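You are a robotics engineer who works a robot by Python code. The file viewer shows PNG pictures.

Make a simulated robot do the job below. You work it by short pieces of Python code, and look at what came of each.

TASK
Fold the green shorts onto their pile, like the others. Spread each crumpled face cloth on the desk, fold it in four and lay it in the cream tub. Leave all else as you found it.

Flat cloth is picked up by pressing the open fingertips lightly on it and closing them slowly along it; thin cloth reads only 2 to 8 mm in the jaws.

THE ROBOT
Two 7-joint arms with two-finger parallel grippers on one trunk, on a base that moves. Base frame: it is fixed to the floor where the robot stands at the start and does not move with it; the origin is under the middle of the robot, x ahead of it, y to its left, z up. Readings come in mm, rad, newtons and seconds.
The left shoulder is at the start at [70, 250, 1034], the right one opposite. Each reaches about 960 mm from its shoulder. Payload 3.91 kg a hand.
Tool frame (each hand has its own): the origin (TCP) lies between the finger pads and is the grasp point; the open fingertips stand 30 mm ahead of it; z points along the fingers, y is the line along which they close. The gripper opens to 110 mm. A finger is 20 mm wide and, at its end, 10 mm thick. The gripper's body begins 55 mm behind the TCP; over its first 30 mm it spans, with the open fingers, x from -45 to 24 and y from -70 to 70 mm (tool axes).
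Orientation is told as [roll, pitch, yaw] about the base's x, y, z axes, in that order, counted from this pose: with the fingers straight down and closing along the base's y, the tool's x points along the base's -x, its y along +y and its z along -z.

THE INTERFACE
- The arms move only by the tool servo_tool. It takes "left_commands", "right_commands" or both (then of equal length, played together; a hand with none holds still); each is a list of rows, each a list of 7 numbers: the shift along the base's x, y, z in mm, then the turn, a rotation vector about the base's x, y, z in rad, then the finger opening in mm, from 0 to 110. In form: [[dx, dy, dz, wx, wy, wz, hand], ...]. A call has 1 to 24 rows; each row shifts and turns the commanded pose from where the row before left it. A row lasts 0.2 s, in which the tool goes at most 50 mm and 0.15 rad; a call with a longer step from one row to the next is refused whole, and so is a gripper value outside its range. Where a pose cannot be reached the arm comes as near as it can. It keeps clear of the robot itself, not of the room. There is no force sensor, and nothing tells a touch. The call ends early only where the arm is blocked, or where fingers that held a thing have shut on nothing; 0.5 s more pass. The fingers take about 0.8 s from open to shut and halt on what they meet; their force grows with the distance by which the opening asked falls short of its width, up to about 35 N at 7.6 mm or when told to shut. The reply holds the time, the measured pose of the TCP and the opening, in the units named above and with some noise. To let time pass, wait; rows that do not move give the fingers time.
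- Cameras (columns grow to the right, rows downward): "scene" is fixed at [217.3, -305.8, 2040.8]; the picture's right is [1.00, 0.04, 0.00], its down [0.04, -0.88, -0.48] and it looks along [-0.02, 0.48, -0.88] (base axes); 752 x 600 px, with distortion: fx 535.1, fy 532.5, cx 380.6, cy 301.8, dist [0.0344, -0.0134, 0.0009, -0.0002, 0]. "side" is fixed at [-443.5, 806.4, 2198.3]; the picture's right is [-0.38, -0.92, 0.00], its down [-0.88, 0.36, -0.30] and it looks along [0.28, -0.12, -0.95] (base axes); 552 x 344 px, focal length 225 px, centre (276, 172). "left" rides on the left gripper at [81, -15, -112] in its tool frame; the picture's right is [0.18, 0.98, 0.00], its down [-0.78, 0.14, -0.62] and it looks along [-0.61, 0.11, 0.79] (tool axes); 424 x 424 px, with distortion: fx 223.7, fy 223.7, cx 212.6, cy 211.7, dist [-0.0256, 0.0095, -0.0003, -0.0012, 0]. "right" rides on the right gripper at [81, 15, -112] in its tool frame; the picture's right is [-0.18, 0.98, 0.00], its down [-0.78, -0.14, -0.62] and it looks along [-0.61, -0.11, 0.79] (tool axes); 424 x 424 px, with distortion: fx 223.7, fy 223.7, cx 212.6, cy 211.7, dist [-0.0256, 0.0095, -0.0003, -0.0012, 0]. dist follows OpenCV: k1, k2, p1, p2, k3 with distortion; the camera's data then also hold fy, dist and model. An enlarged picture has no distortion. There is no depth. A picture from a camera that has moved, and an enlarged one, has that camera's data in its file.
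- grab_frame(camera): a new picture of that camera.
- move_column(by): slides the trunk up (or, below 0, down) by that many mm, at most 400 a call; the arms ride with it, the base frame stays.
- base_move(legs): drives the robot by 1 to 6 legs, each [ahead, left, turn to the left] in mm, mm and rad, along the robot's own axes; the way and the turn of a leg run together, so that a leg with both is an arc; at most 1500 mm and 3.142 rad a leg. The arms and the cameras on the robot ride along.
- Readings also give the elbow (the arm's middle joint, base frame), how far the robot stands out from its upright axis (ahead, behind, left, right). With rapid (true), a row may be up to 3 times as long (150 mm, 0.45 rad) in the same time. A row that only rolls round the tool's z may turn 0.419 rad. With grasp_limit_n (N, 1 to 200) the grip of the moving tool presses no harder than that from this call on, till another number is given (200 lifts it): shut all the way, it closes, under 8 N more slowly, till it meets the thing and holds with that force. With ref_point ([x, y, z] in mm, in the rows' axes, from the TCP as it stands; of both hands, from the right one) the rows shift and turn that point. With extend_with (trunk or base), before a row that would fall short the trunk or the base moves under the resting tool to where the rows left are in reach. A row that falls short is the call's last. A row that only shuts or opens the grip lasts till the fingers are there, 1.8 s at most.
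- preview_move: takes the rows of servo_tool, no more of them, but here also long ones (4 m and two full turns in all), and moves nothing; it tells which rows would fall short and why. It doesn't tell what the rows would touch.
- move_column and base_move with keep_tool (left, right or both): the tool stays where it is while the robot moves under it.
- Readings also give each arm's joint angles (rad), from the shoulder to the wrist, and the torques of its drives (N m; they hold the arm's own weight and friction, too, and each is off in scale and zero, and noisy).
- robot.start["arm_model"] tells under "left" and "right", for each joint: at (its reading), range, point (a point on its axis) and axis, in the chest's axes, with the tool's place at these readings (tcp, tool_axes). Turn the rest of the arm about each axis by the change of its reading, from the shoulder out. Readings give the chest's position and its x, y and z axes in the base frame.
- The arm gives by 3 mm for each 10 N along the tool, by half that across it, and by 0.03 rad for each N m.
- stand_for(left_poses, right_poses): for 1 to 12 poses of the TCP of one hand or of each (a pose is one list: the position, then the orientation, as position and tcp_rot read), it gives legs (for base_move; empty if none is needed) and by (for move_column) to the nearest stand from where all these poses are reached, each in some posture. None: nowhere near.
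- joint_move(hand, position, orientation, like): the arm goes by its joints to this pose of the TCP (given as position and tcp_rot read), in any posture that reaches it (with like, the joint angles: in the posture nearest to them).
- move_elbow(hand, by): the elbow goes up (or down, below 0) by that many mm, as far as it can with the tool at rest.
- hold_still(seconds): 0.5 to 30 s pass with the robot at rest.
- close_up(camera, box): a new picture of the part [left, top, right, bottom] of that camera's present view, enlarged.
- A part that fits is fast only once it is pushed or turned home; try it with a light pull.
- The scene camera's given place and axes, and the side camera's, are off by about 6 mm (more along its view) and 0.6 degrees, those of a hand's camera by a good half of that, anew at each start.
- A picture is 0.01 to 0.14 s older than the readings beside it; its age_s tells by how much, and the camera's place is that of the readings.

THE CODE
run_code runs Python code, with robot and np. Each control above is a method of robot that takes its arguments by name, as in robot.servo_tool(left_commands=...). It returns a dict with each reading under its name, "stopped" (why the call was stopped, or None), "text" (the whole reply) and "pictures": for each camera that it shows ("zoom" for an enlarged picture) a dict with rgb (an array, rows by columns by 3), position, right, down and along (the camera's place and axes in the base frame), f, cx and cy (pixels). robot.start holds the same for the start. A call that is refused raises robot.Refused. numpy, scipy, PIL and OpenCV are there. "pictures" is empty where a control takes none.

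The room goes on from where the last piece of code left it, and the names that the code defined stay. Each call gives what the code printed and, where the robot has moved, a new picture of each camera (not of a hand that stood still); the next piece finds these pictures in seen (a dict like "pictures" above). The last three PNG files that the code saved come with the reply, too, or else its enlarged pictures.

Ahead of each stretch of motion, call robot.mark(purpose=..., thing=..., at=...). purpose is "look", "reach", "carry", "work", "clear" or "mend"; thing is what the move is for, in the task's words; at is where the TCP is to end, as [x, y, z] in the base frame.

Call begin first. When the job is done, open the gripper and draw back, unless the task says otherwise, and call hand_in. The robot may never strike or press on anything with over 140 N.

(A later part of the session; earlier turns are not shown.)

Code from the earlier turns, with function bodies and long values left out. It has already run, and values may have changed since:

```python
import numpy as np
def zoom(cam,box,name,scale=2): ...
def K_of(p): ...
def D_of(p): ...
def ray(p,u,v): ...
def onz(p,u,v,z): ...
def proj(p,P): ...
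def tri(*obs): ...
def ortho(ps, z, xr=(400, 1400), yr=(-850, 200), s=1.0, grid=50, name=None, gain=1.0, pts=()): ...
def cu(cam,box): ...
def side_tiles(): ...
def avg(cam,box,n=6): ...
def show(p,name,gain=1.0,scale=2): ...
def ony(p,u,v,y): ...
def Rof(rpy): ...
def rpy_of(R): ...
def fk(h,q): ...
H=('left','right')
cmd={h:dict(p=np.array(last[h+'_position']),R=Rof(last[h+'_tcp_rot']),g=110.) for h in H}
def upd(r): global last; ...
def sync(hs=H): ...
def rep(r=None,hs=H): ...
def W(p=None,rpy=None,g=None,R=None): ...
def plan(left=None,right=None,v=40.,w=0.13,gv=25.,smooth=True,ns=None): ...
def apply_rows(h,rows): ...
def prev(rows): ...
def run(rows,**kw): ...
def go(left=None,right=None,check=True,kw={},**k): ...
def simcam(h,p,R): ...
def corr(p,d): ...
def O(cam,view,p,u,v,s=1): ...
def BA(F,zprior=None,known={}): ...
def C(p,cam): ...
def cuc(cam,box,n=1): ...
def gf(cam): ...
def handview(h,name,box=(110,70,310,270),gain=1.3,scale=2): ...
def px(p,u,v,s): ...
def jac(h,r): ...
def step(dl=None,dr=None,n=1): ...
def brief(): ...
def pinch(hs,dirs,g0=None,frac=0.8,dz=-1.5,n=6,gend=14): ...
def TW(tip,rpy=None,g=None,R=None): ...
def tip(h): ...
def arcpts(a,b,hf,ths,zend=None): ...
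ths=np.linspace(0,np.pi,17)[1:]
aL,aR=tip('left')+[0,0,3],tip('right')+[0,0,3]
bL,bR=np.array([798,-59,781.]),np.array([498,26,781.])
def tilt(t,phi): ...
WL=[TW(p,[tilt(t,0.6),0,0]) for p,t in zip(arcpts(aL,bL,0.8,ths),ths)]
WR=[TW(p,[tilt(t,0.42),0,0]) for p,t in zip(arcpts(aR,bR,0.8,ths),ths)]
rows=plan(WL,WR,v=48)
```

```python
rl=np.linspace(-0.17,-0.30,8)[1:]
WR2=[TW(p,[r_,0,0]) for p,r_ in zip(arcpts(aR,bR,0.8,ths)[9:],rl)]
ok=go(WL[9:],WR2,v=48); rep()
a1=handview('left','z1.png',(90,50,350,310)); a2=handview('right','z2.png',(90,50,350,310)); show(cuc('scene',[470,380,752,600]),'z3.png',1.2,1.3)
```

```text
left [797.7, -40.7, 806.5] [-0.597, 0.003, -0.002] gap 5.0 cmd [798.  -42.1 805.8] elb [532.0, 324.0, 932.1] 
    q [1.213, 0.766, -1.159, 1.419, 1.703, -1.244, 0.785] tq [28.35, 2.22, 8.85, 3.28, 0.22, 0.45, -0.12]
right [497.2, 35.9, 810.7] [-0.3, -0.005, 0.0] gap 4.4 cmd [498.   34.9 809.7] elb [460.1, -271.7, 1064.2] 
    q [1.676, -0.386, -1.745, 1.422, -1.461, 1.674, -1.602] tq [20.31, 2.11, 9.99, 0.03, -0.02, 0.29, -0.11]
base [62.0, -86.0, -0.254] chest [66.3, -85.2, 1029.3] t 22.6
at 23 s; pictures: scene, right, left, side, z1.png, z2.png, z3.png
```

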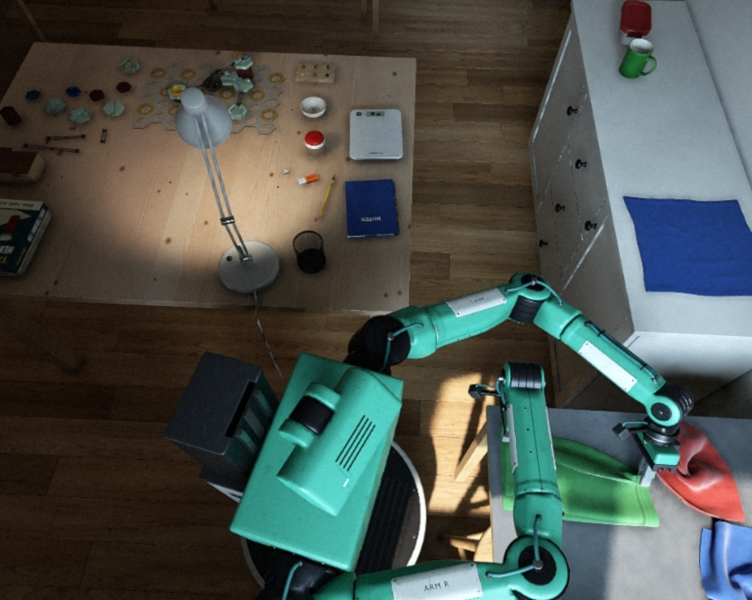

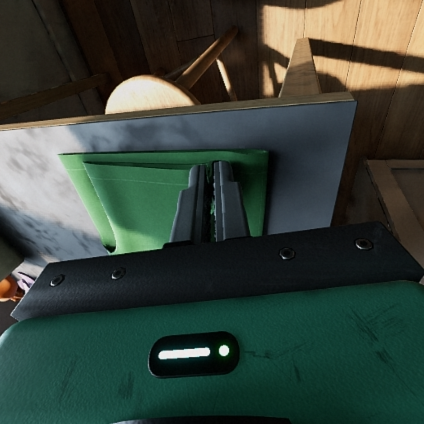

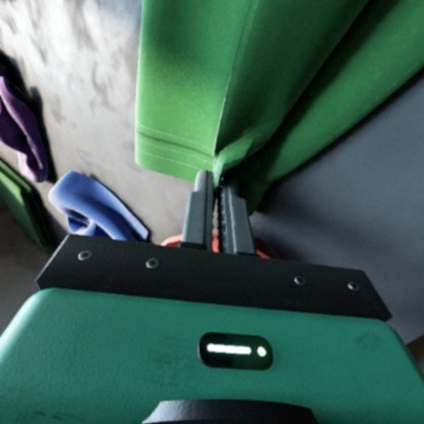

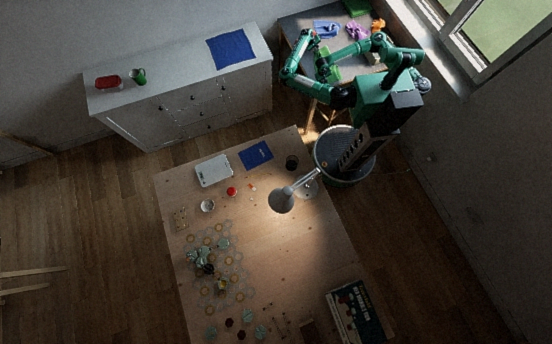

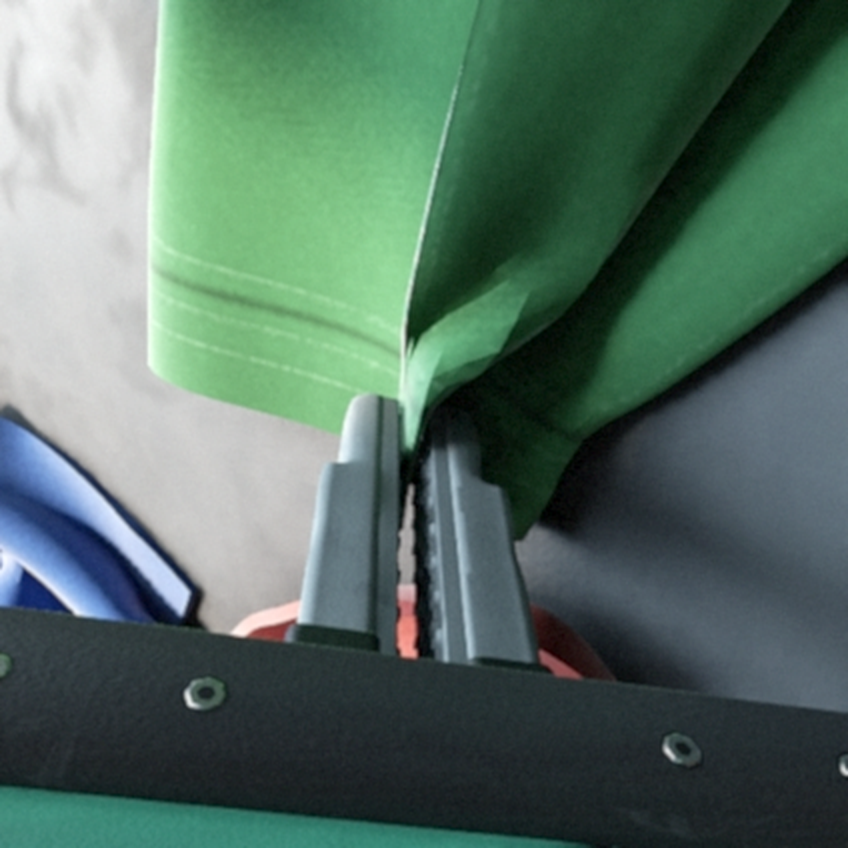

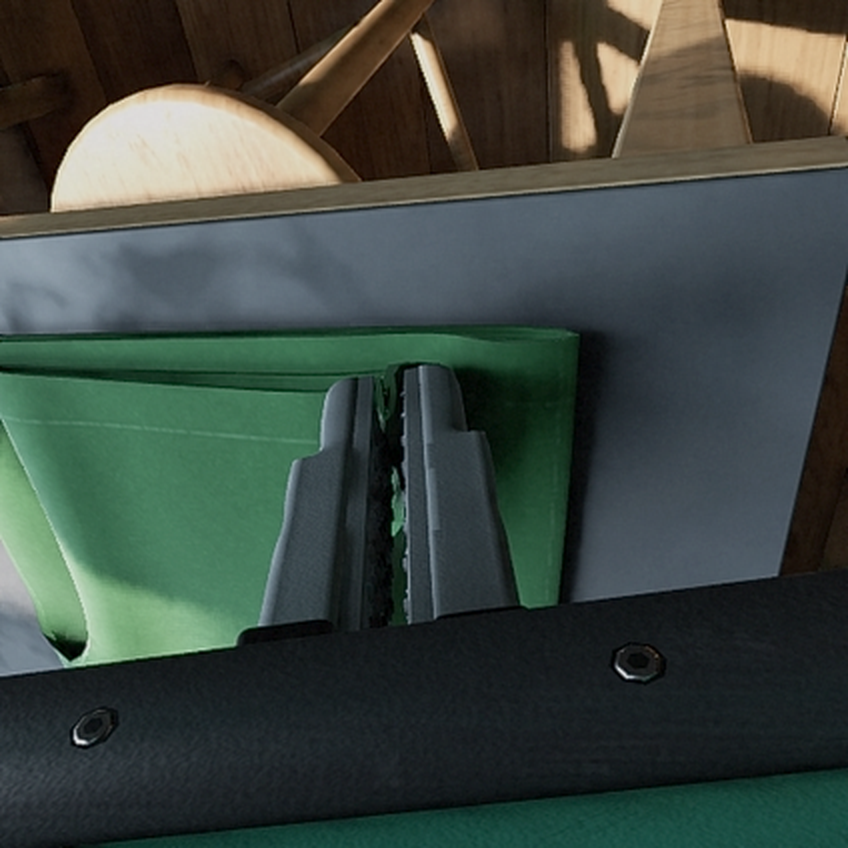

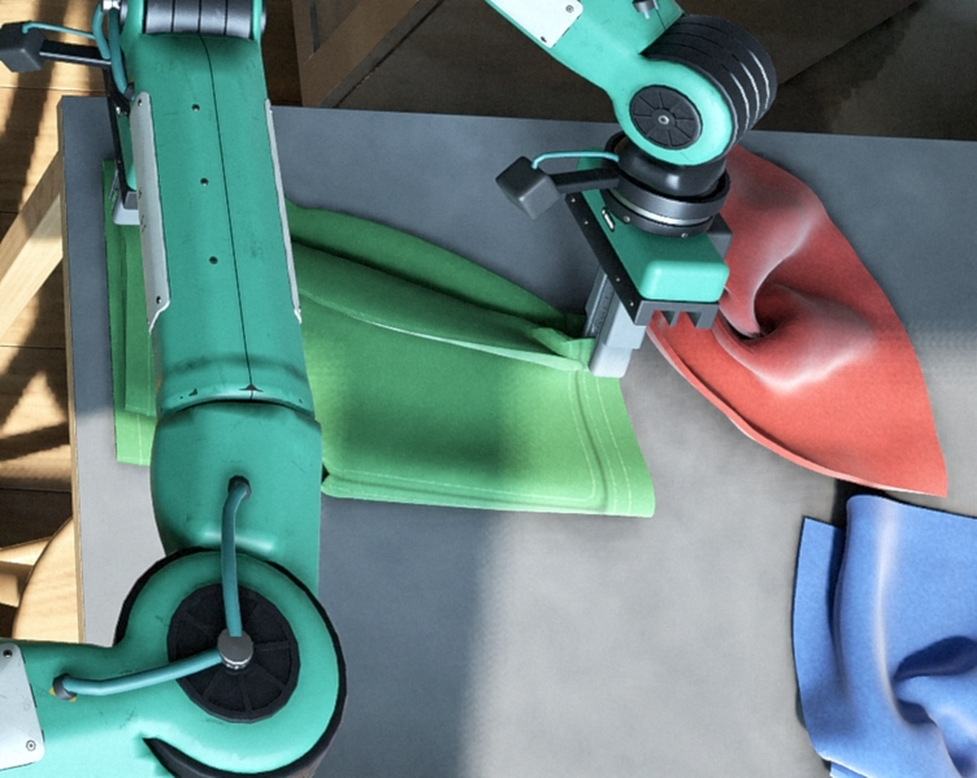

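```python
p=gf('right'); print('top inner hem',onz(p,84,162,772),'bottom inner',onz(p,58,154,766),'bottom outer',onz(p,269,151,766))
psn=cuc('scene',[470,380,752,600]); ortho([psn],770,xr=(430,900),yr=(-250,150),s=2.2,name='z1.png',gain=1.3)
show(cuc('right',[40,120,280,280]),'z2.png',1.5,2.3)
```

```text
top inner hem [486.44496279 -97.83386136 772.        ] bottom inner [ 479.85299466 -132.78811181  766.        ] bottom outer [486.48307665  65.31790515 766.        ]
at 23 s; pictures: z1.png, z2.png
```

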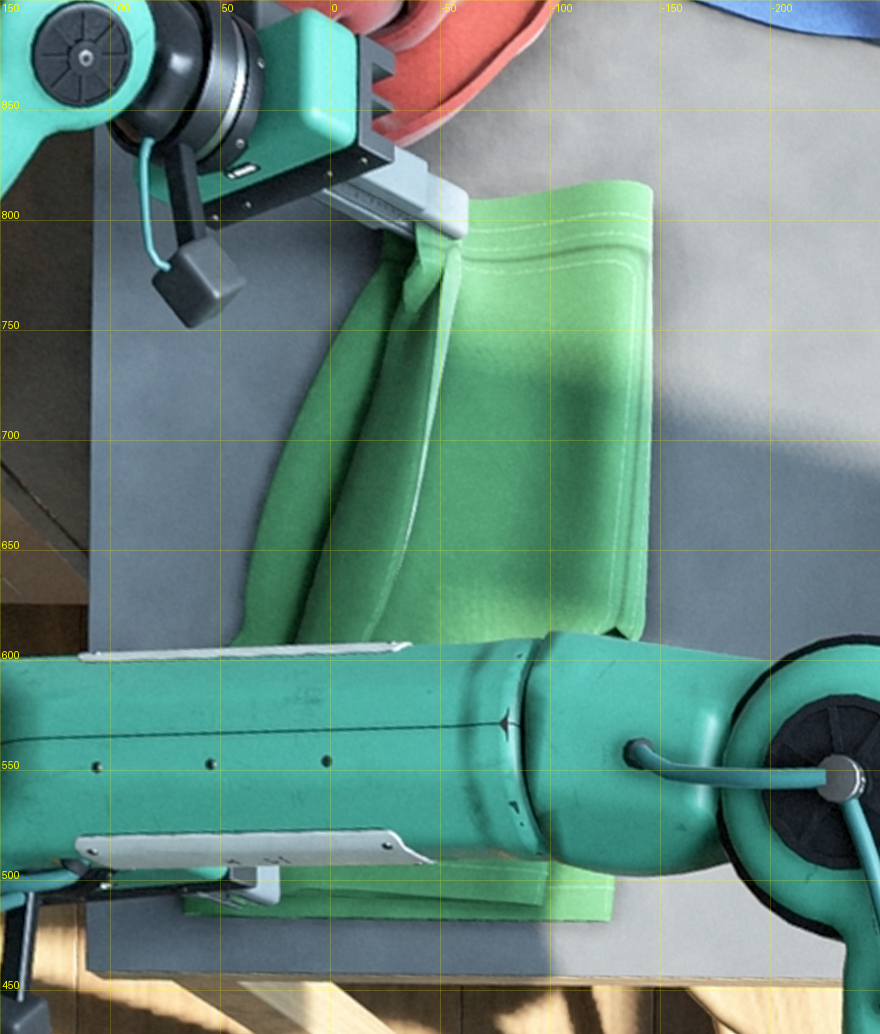

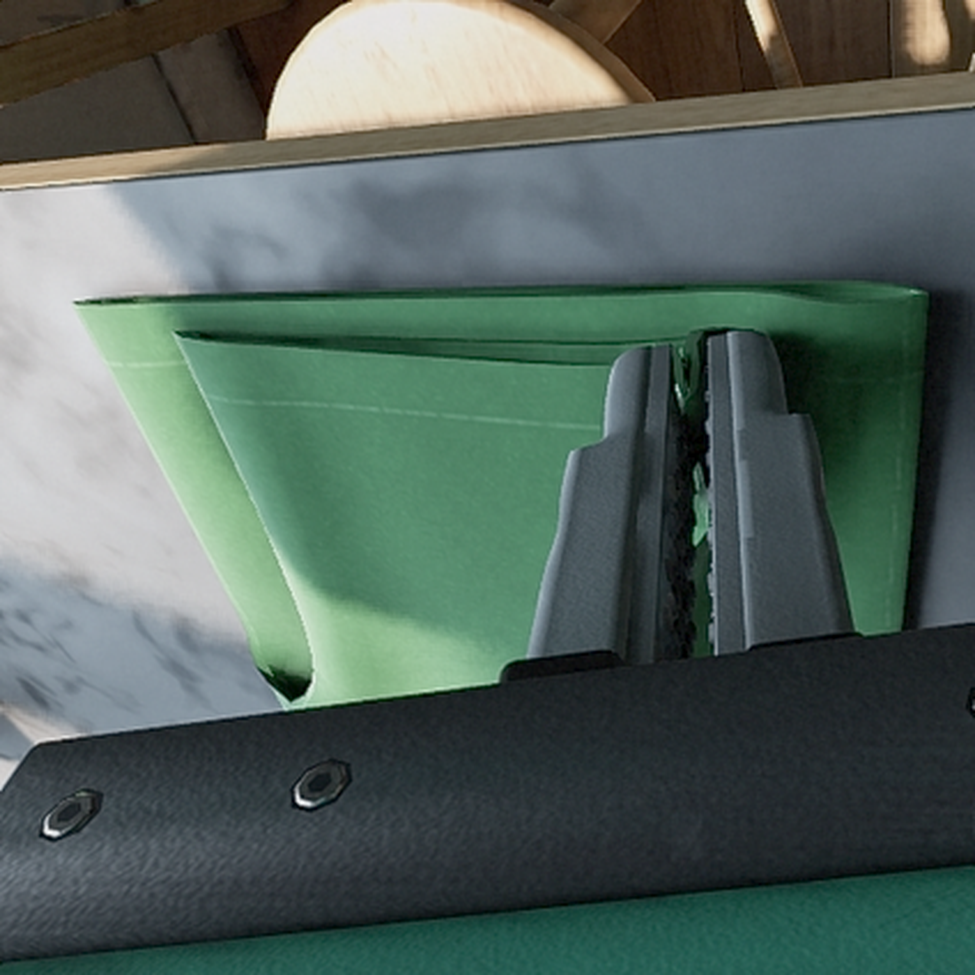

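```python
robot.mark(purpose="mend",thing="green shorts",at=[495,6,810])
WL=[TW([798,-85,815],[-0.5,0,0]),TW([798,-118,832],[-0.45,0,0]),TW([799,-92,812],[-0.5,0,0]),TW([799,-76,783],[-0.55,0,0])]
WR=[TW([497,-25,850],[-0.25,0,0]),TW([495,-88,888],[-0.2,0,0]),TW([495,-35,845],[-0.27,0,0]),TW([495,-4,783],[-0.35,0,0])]
ok=go(WL,WR,v=28); rep()
p=gf('right')
psn=cuc('scene',[470,380,752,600]); ortho([psn],770,xr=(430,900),yr=(-250,150),s=2.2,name='z1.png',gain=1.3)
ortho([p],770,xr=(430,700),yr=(-250,150),s=2.2,name='z2.png',gain=1.5)
```

```text
left [797.7, -59.1, 809.6] [-0.546, 0.003, 0.0] gap 5.0 cmd [799.  -60.3 808.6] elb [541.9, 308.1, 937.1] 
    q [1.241, 0.721, -1.182, 1.407, 1.656, -1.274, 0.838] tq [29.04, 2.13, 8.19, 2.82, -0.02, 0.39, -0.03]
right [494.1, 6.4, 812.2] [-0.353, 0.003, 0.005] gap 4.4 cmd [495.    6.3 811.2] elb [463.0, -291.0, 1068.2] 
    q [1.681, -0.337, -1.756, 1.485, -1.456, 1.71, -1.595] tq [20.55, 1.96, 10.26, -0.03, -0.09, 0.24, -0.05]
base [62.0, -86.0, -0.254] chest [66.0, -85.7, 1030.3] t 25.9
at 26 s; pictures: scene, right, left, side, z1.png, z2.png
```

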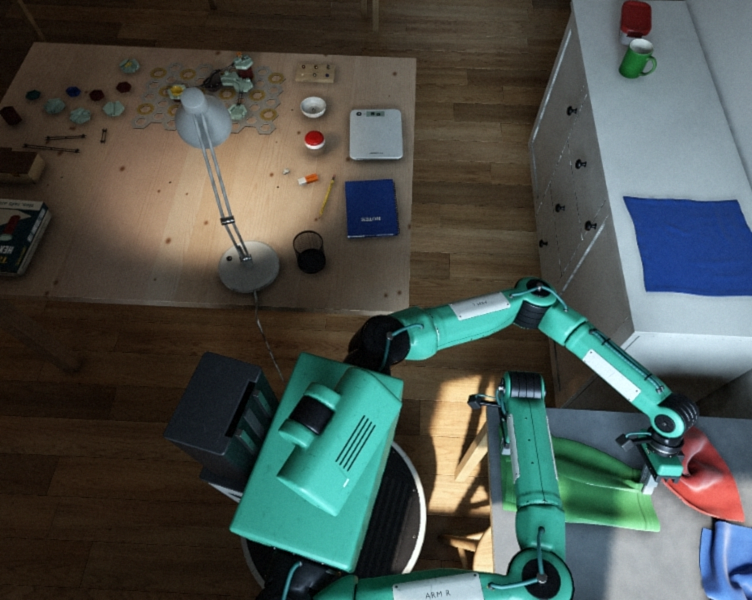

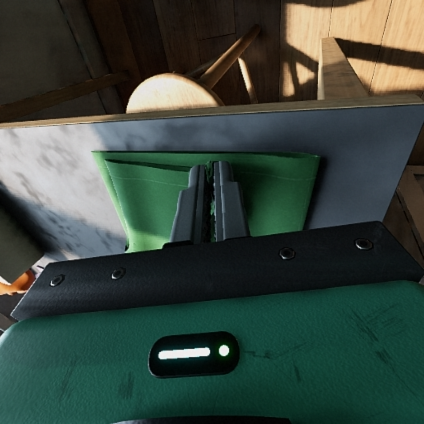

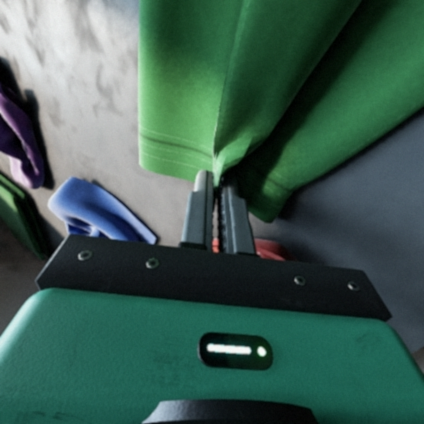

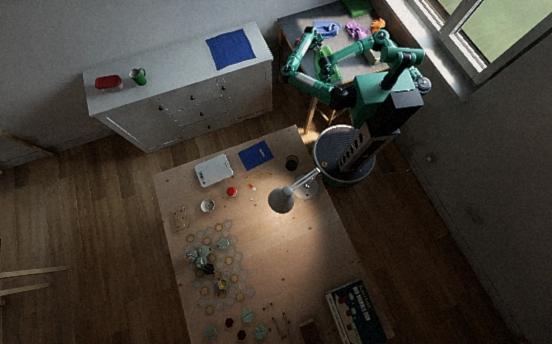

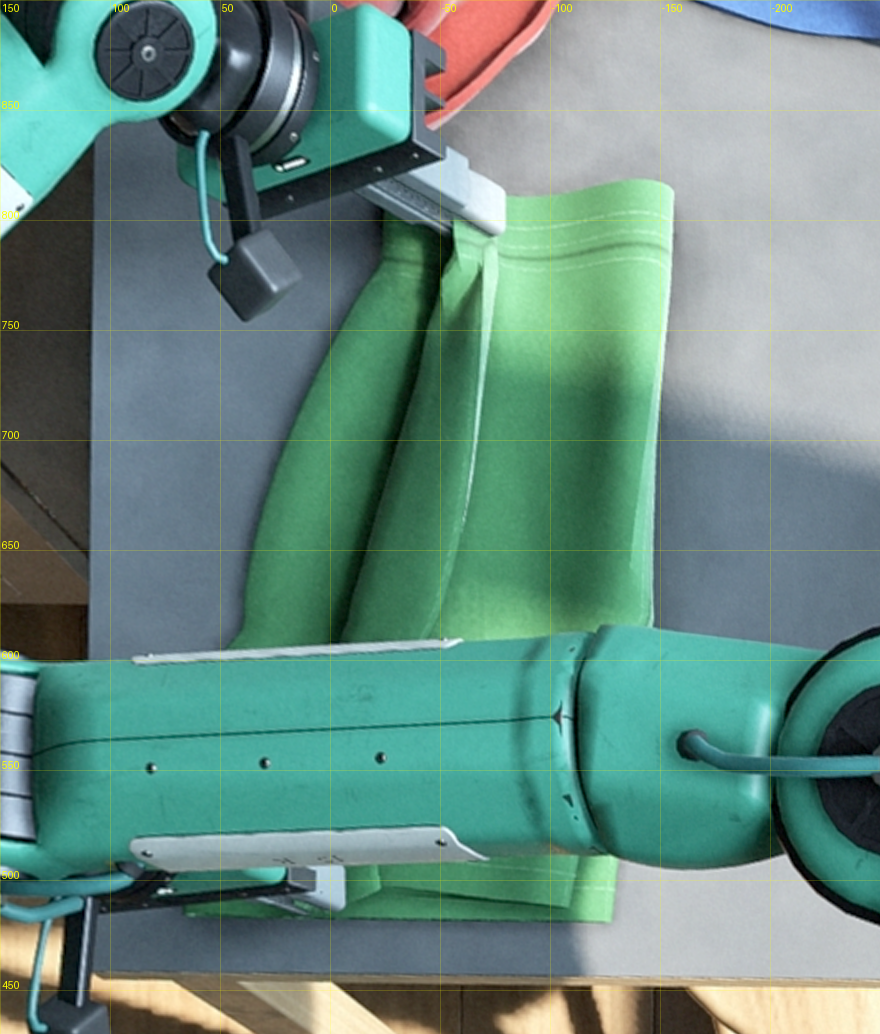

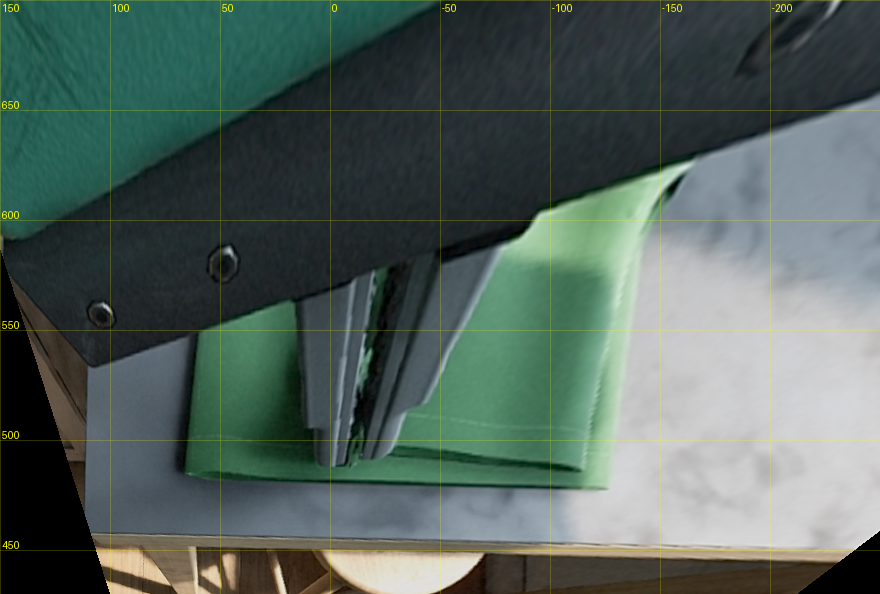

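```python
robot.mark(purpose="clear",thing="green shorts",at=[800,-20,860])
WL=[TW([799,-68,793],[-0.45,0,0],45),TW([799,-35,800],[-0.35,0,0],55),TW([805,-15,840],[-0.2,0,-0.2],60)]
WR=[TW([494,6,788],[-0.28,0,0],45),TW([494,35,795],[-0.15,0,0],55),TW([497,45,840],[0,0,0],60)]
ok=go(WL,WR,v=20,gv=15); rep()
psn=cuc('scene',[470,380,752,600]); ortho([psn],770,xr=(430,900),yr=(-250,150),s=2.2,name='z1.png',gain=1.3)
```

```text
left [806.5, -7.3, 870.9] [-0.199, 0.0, -0.202] gap 58.2 cmd [806.2  -9.2 869.4] elb [558.1, 294.2, 997.9] 
    q [1.452, 0.695, -1.288, 1.34, 1.585, -1.621, 0.684] tq [29.49, -0.51, 7.78, 2.74, -0.09, 0.31, -0.01]
right [496.2, 45.9, 870.9] [-0.005, 0.002, -0.002] gap 58.2 cmd [497.  45. 870.] elb [465.0, -324.1, 1072.0] 
    q [1.681, -0.253, -1.574, 1.552, -1.468, 1.545, -1.585] tq [21.49, 1.82, 10.85, -0.58, -0.15, 0.11, -0.03]
base [62.0, -86.0, -0.254] chest [66.3, -85.5, 1030.1] t 28.4
at 28 s; pictures: scene, right, left, side, z1.png
```

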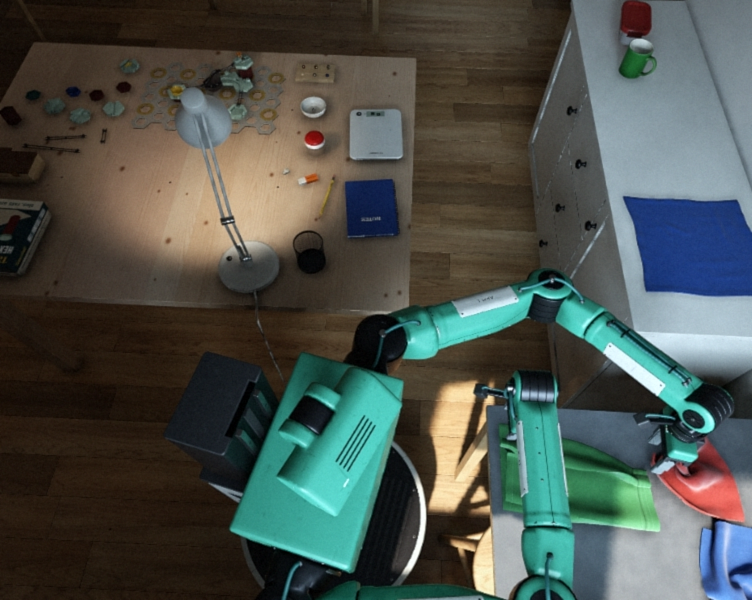

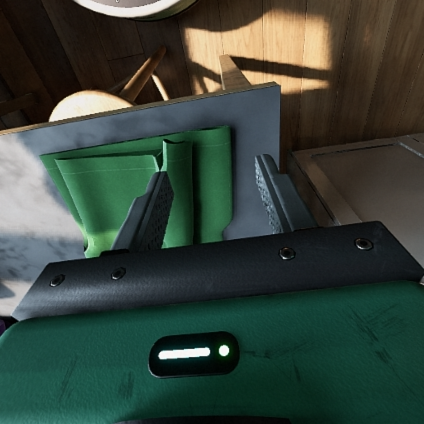

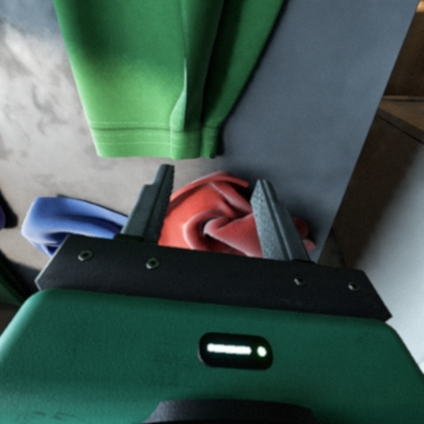

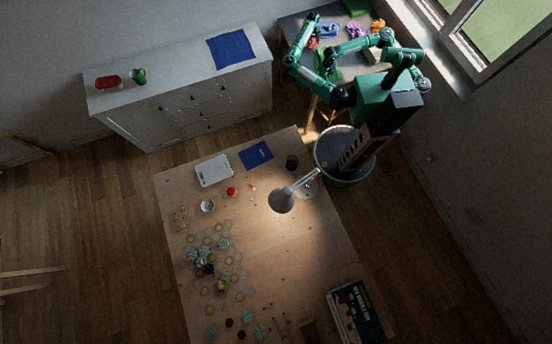

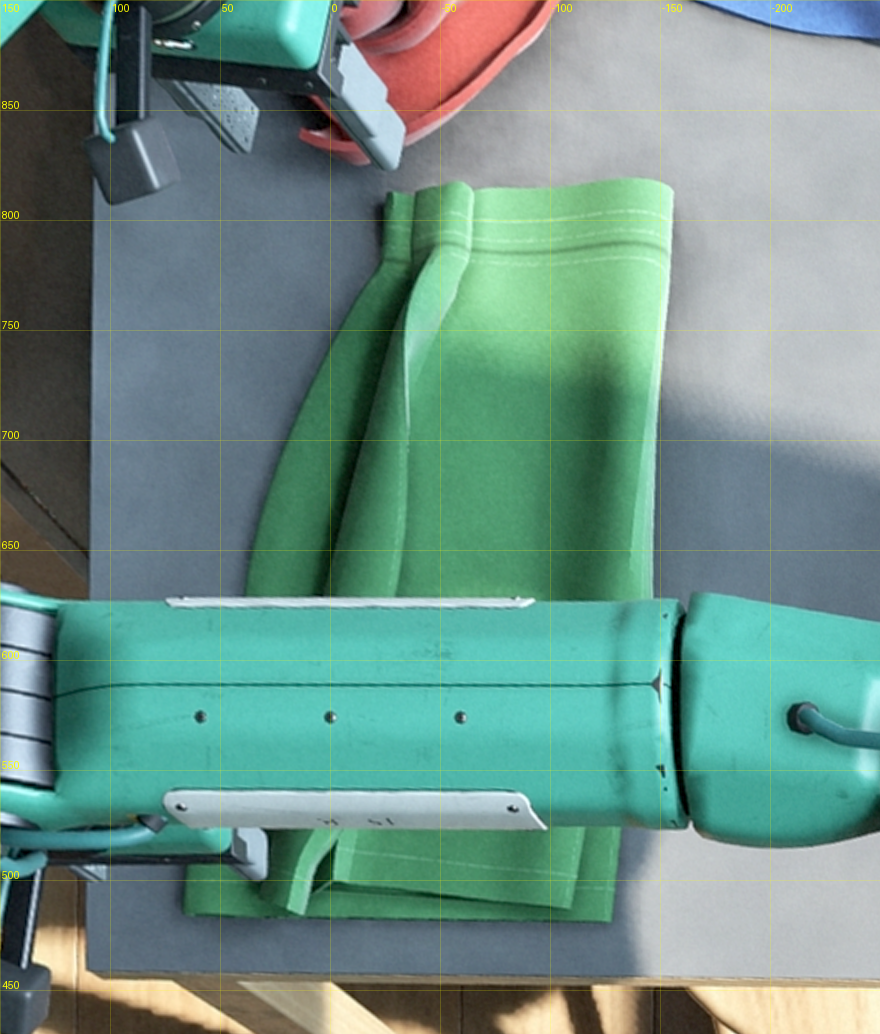

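```python
a1=handview('left','z1.png',(80,0,300,220),1.3,2.3); a2=handview('right','z2.png',(30,70,260,300),1.6,2.3)
show(cuc('side',[290,20,370,80],2),'z3.png',1.5,2)
```

```text
at 28 s; pictures: z1.png, z2.png, z3.png
```

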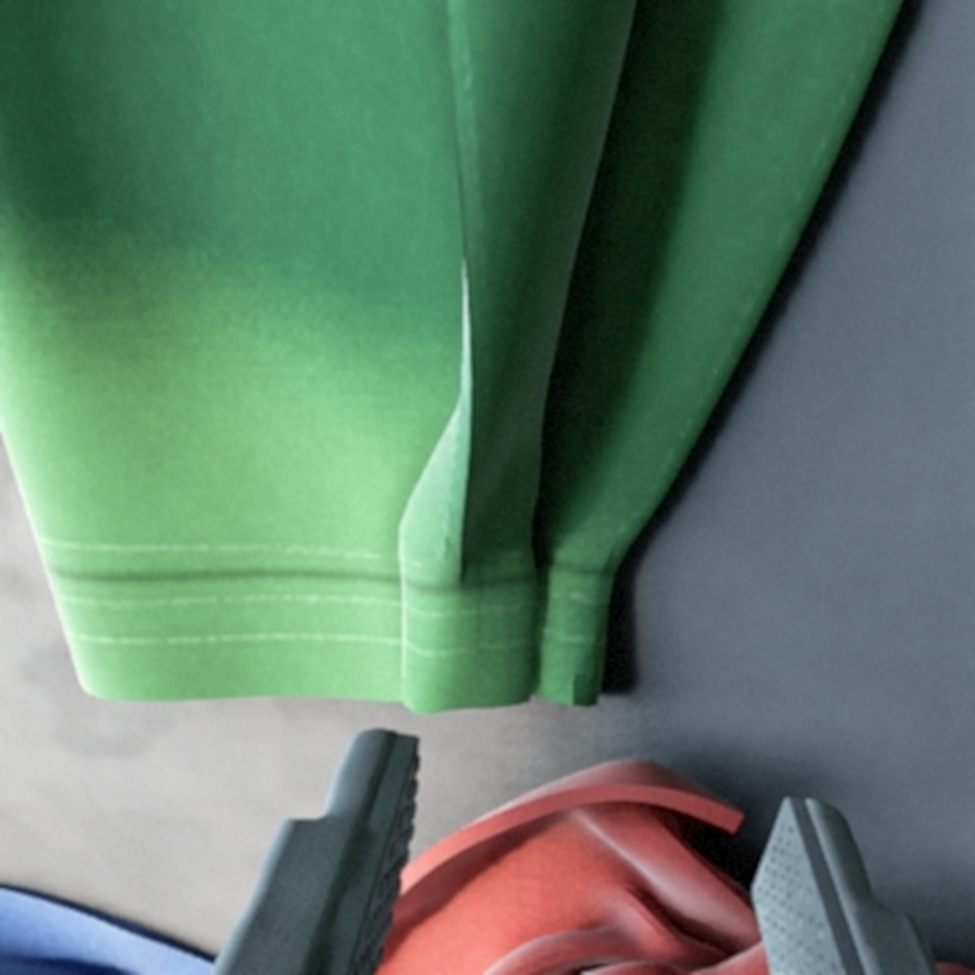

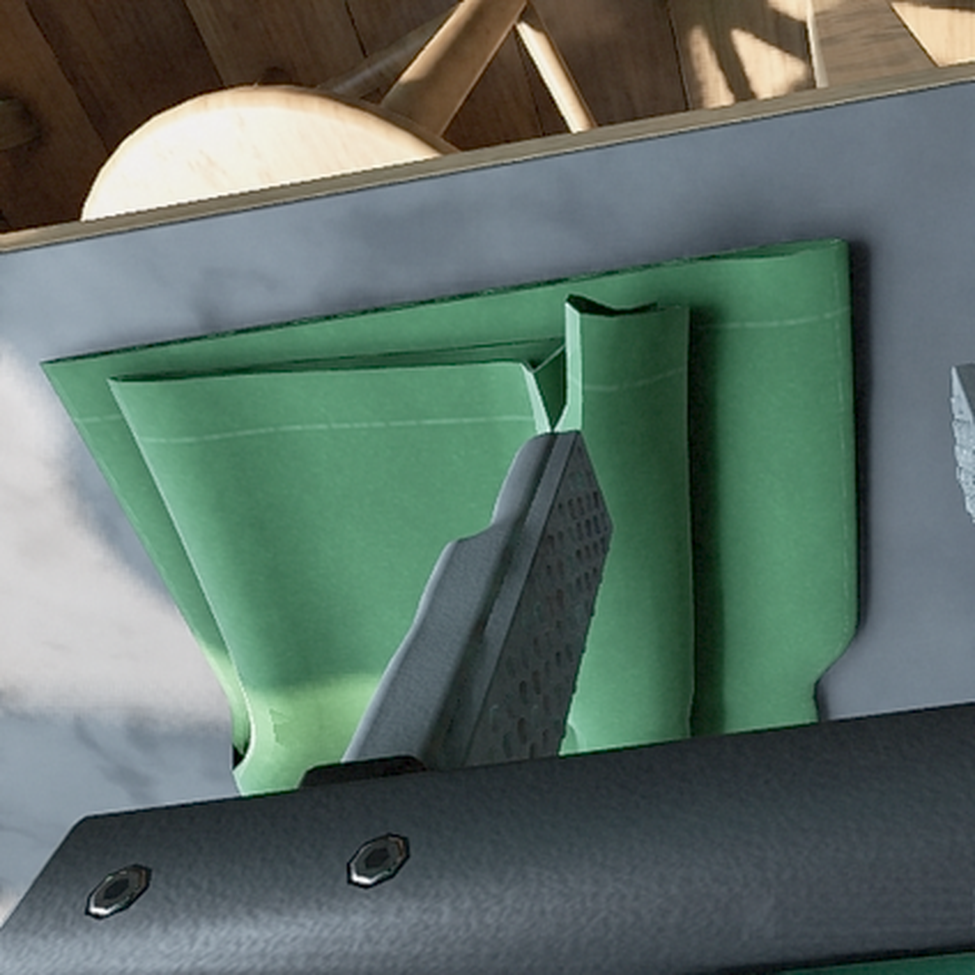

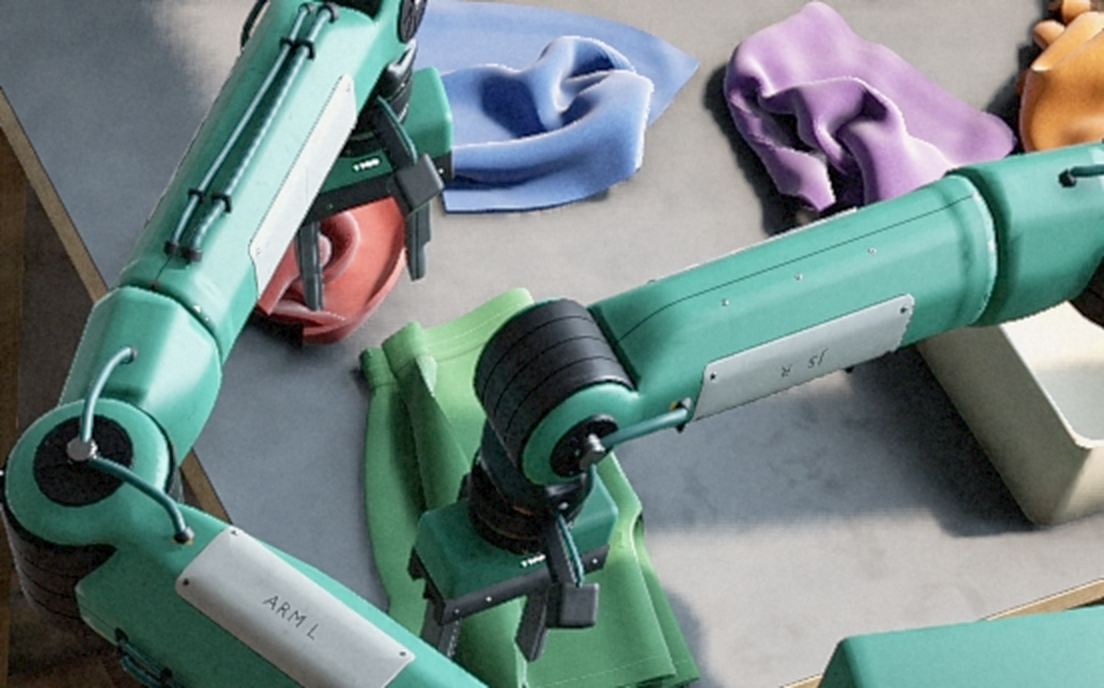

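```python
robot.mark(purpose="mend",thing="green shorts",at=[735,-20,800])
WL=[W([750,-66,850],[0.035,0,-0.15],8),W([738,-70,799.5],[0.035,0,-0.15],8)]
WR=[W([528,-24,850],[0.035,0,-0.1],8),W([532,-28,799.5],[0.035,0,-0.1],8)]
ok=go(WL,WR,v=[40,20]); rep()
a1=handview('left','z1.png',(110,70,310,270),1.3,2); a2=handview('right','z2.png',(110,70,310,270),1.6,2)
```

```text
left [737.7, -68.6, 800.3] [0.037, 0.0, -0.148] gap 8.0 cmd [738.  -70.  799.5] elb [569.9, 256.9, 979.9] 
    q [1.415, 0.597, -1.433, 1.531, 1.419, -1.644, 1.023] tq [29.2, 0.29, 8.14, 2.04, -0.05, 0.03, -0.04]
right [530.8, -27.7, 800.5] [0.037, 0.0, -0.1] gap 7.6 cmd [532.  -28.  799.5] elb [465.1, -398.1, 1035.0] 
    q [1.587, -0.07, -1.682, 1.639, -1.566, 1.421, -1.583] tq [22.76, 0.12, 10.31, 1.07, -0.18, -0.07, 0.01]
base [62.0, -86.0, -0.254] chest [66.1, -86.3, 1029.9] t 30.1
at 30 s; pictures: scene, right, left, side, z1.png, z2.png
```

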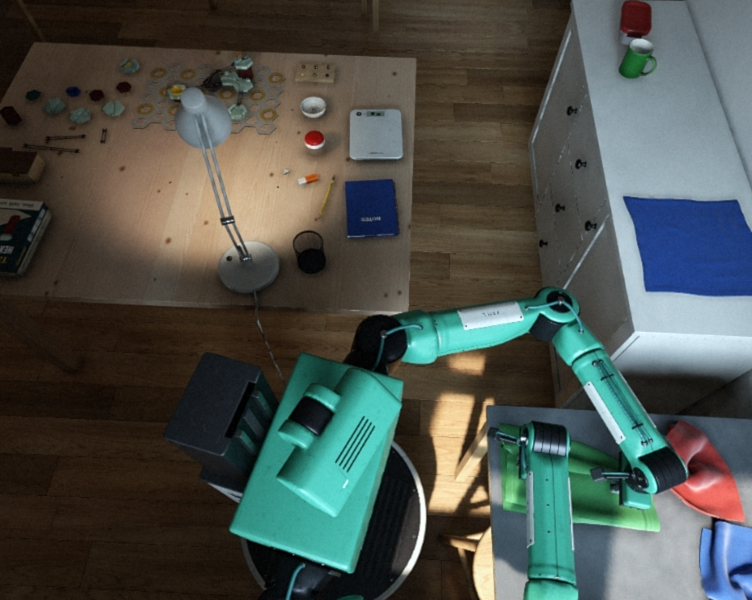

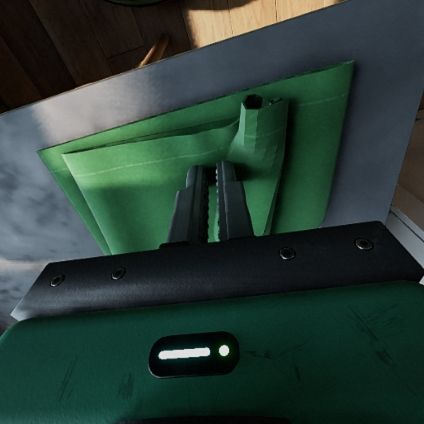

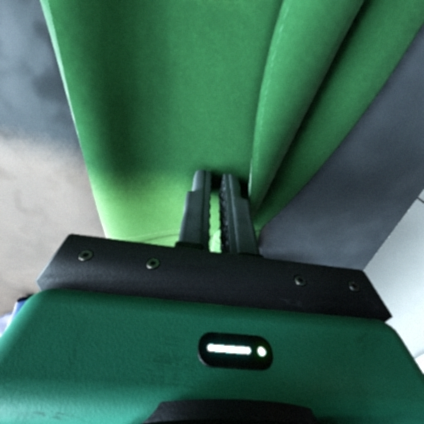

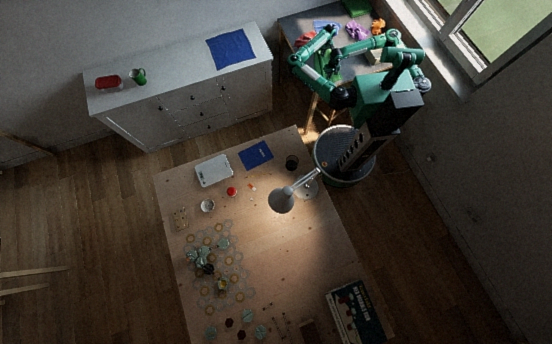

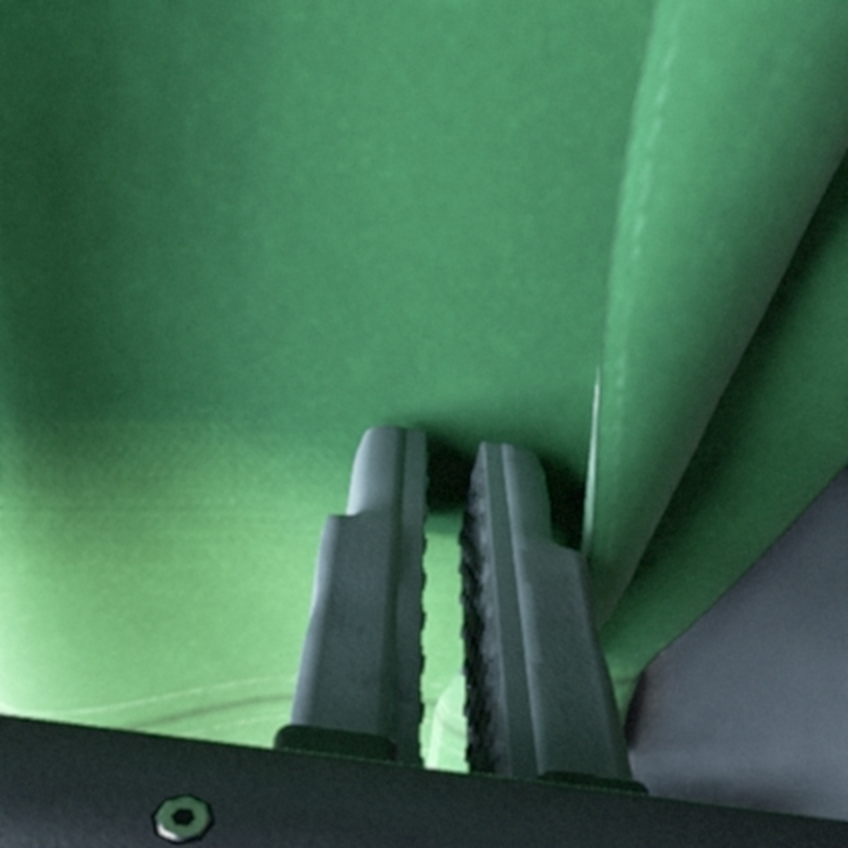

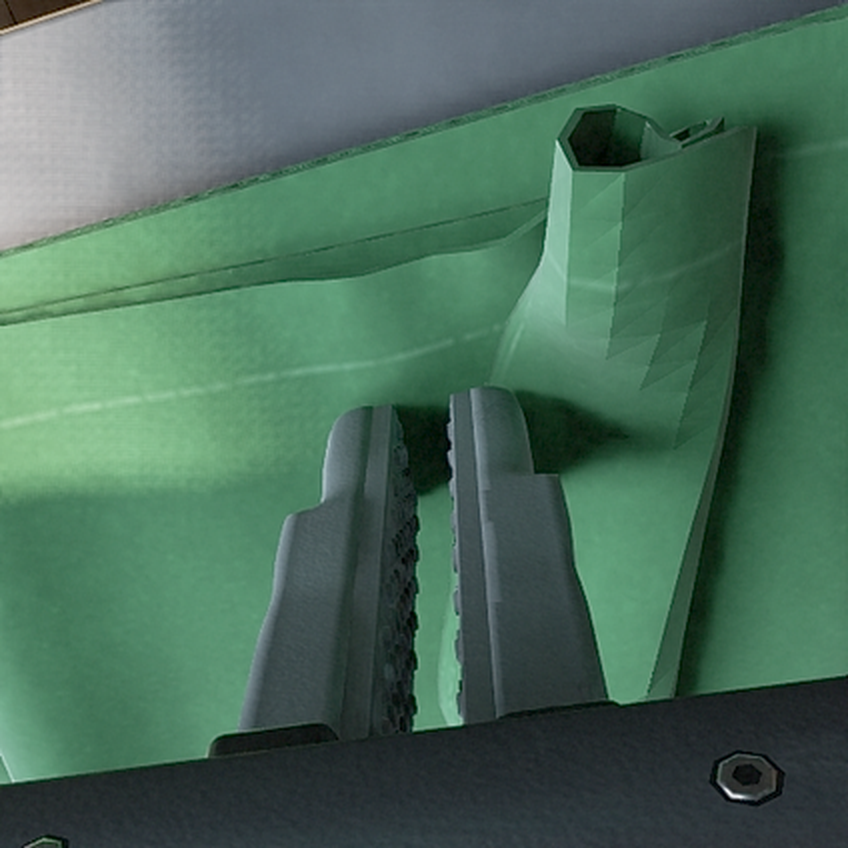

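```python
def spread(gs,n=8,dz=-1.5,sgn=1):
    rows={}
    for h,g1 in gs.items():
        g=cmd[h]['g']; d=cmd[h]['R'][:,1]*(sgn[h] if isinstance(sgn,dict) else sgn); L=[]
        if dz: L.append([0,0,dz,0,0,0,g])
        for gi in np.linspace(g,g1,n+1)[1:]: L.append([*(d*(g1-g)/n/2),0,0,0,gi])
        rows[h]=np.array(L,float)
    return run(rows)
spread({'left':90,'right':106}); brief()
a1=handview('left','z1.png',(80,20,340,280),1.3,2); a2=handview('right','z2.png',(80,20,340,280),1.6,2)
psn=cuc('scene',[470,380,752,600]); ortho([psn],770,xr=(430,900),yr=(-250,150),s=2.2,name='z3.png',gain=1.3)
```

```text
left [743.7, -27.9, 800.1] dz 0.7 gap 89.8 tq [27.89, -0.31, 8.03, 2.09] | right [535.5, 21.4, 800.3] dz 0.6 gap 105.8 tq [21.91, 0.44, 10.5, 0.84]
at 33 s; pictures: scene, right, left, side, z1.png, z2.png, z3.png
```

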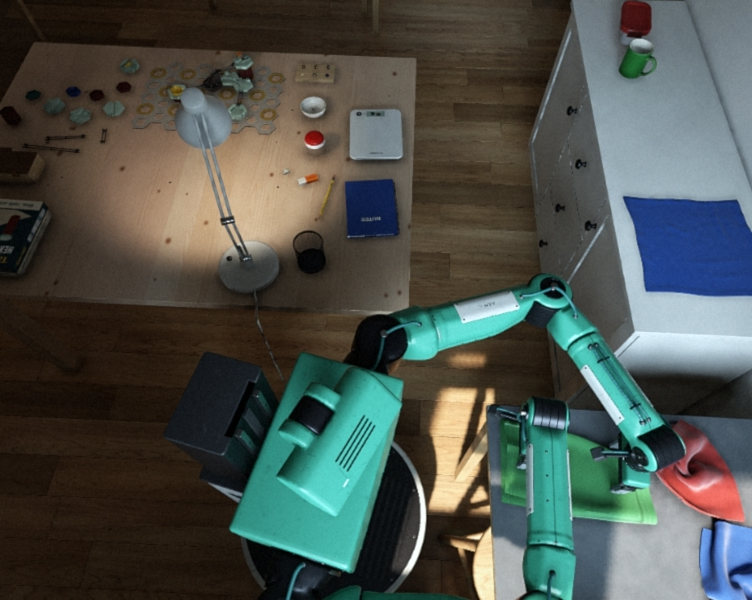

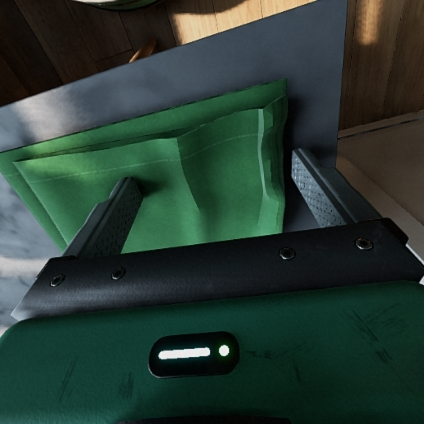

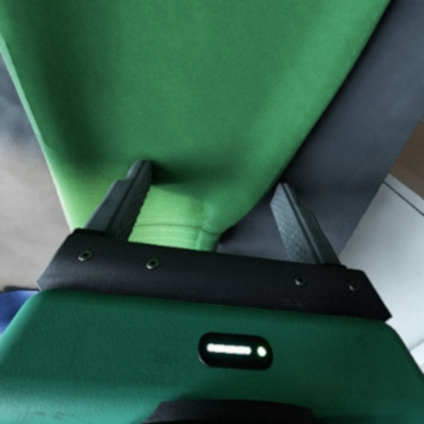

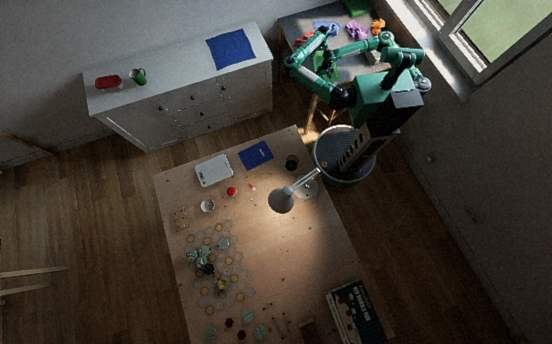

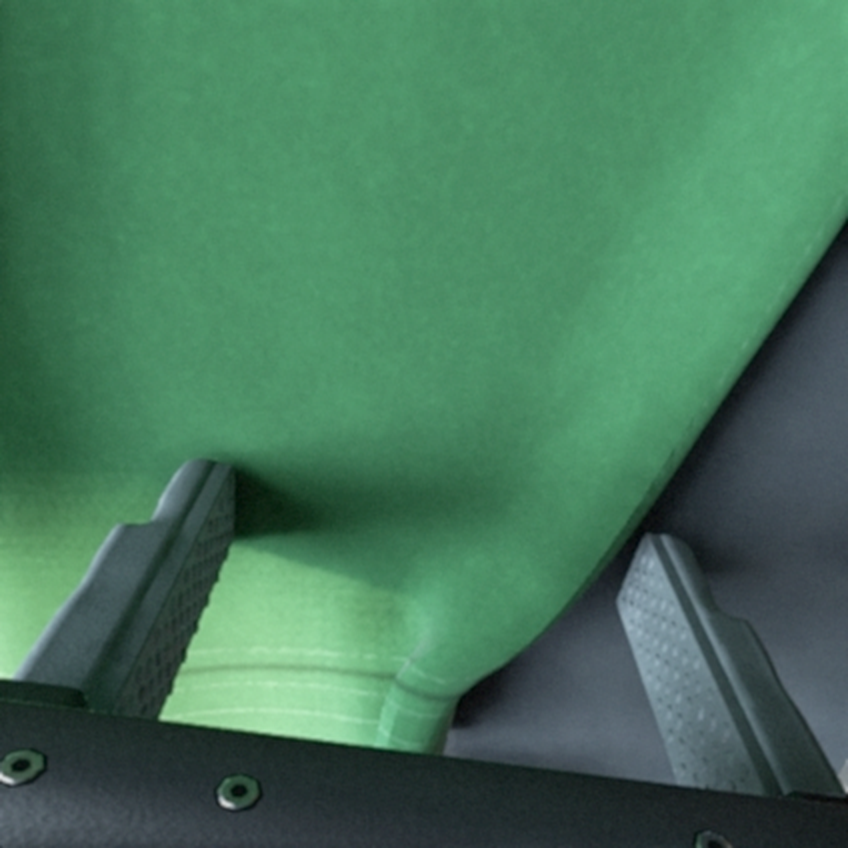

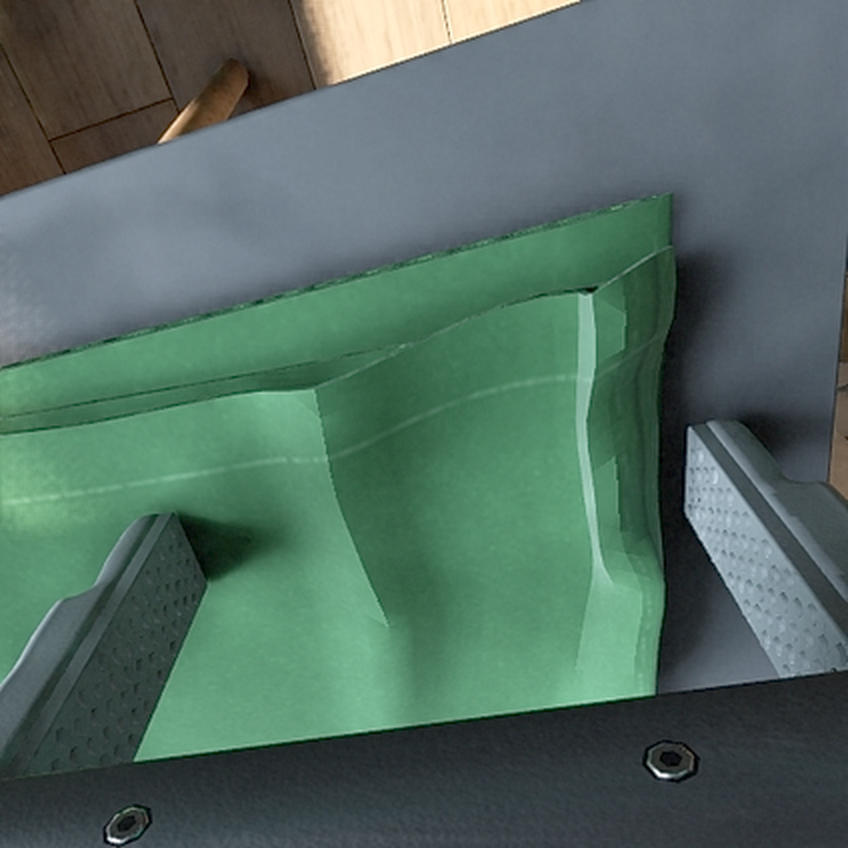

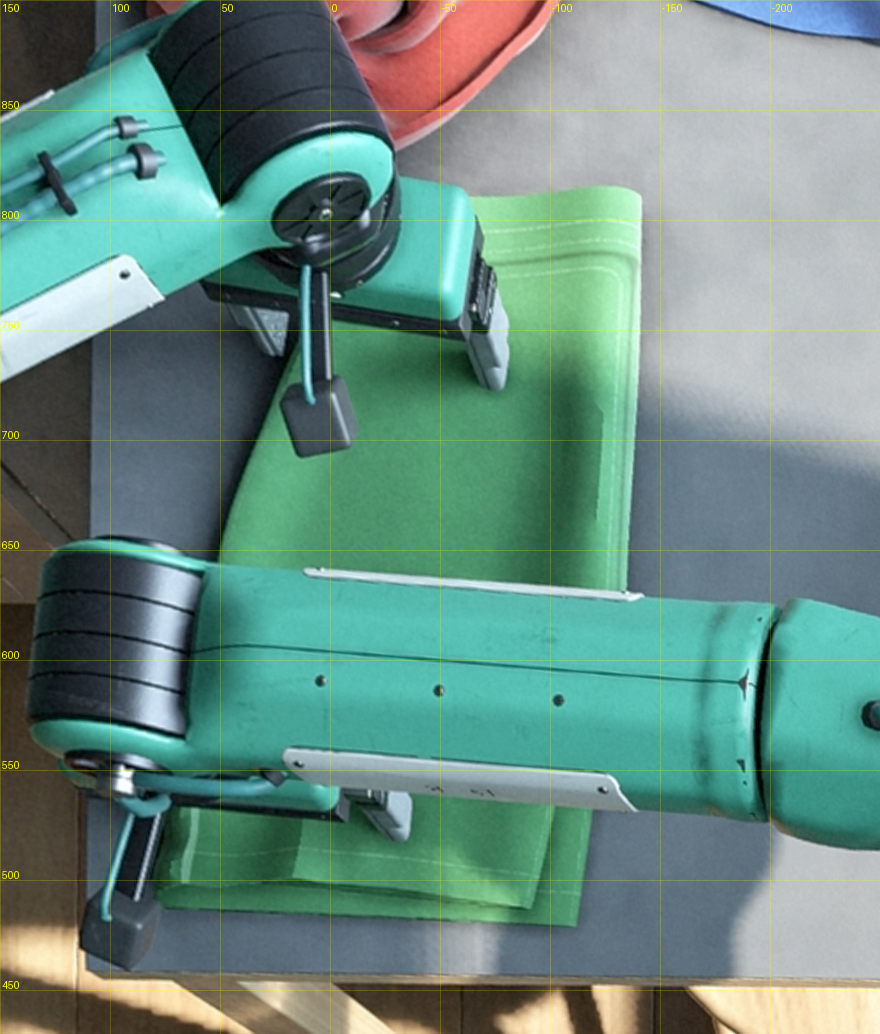

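```python
robot.mark(purpose="reach",thing="green shorts",at=[795,-80,800])
WL=[W([752,-30,845],[0,0,-0.4],85),W([812,-72,865],[0,0,-1.57],55)]
WR=[W([537,10,850],[0,0,-0.25],100),W([590,-290,890],[0,0,-1.57],70)]
ok=go(WL,WR,v=45,w=0.145); rep()
psn=cuc('scene',[470,380,752,600]); ortho([psn],770,xr=(430,900),yr=(-250,150),s=2.2,name='z1.png',gain=1.3)
a1=handview('left','z2.png',(80,20,340,280),1.3,2)
```

```text
left [812.0, -70.7, 865.6] [-0.002, -0.004, -1.571] gap 54.8 cmd [812. -72. 865.] elb [582.1, 222.0, 1021.1] 
    q [1.539, 0.51, -1.431, 1.234, 1.503, -1.674, -0.602] tq [31.23, -1.24, 7.41, 1.86, -0.03, 0.03, -0.04]
right [588.9, -289.1, 890.6] [-0.004, -0.004, -1.573] gap 69.8 cmd [ 590. -290.  890.] elb [376.1, -593.9, 1090.1] 
    q [1.742, 0.473, -1.648, 1.758, -1.424, 1.548, -0.543] tq [24.75, -0.12, 10.48, -0.47, -0.28, 0.02, 0.0]
base [62.0, -85.9, -0.254] chest [66.2, -86.7, 1029.5] t 35.7
at 36 s; pictures: scene, right, left, side, z1.png, z2.png
```

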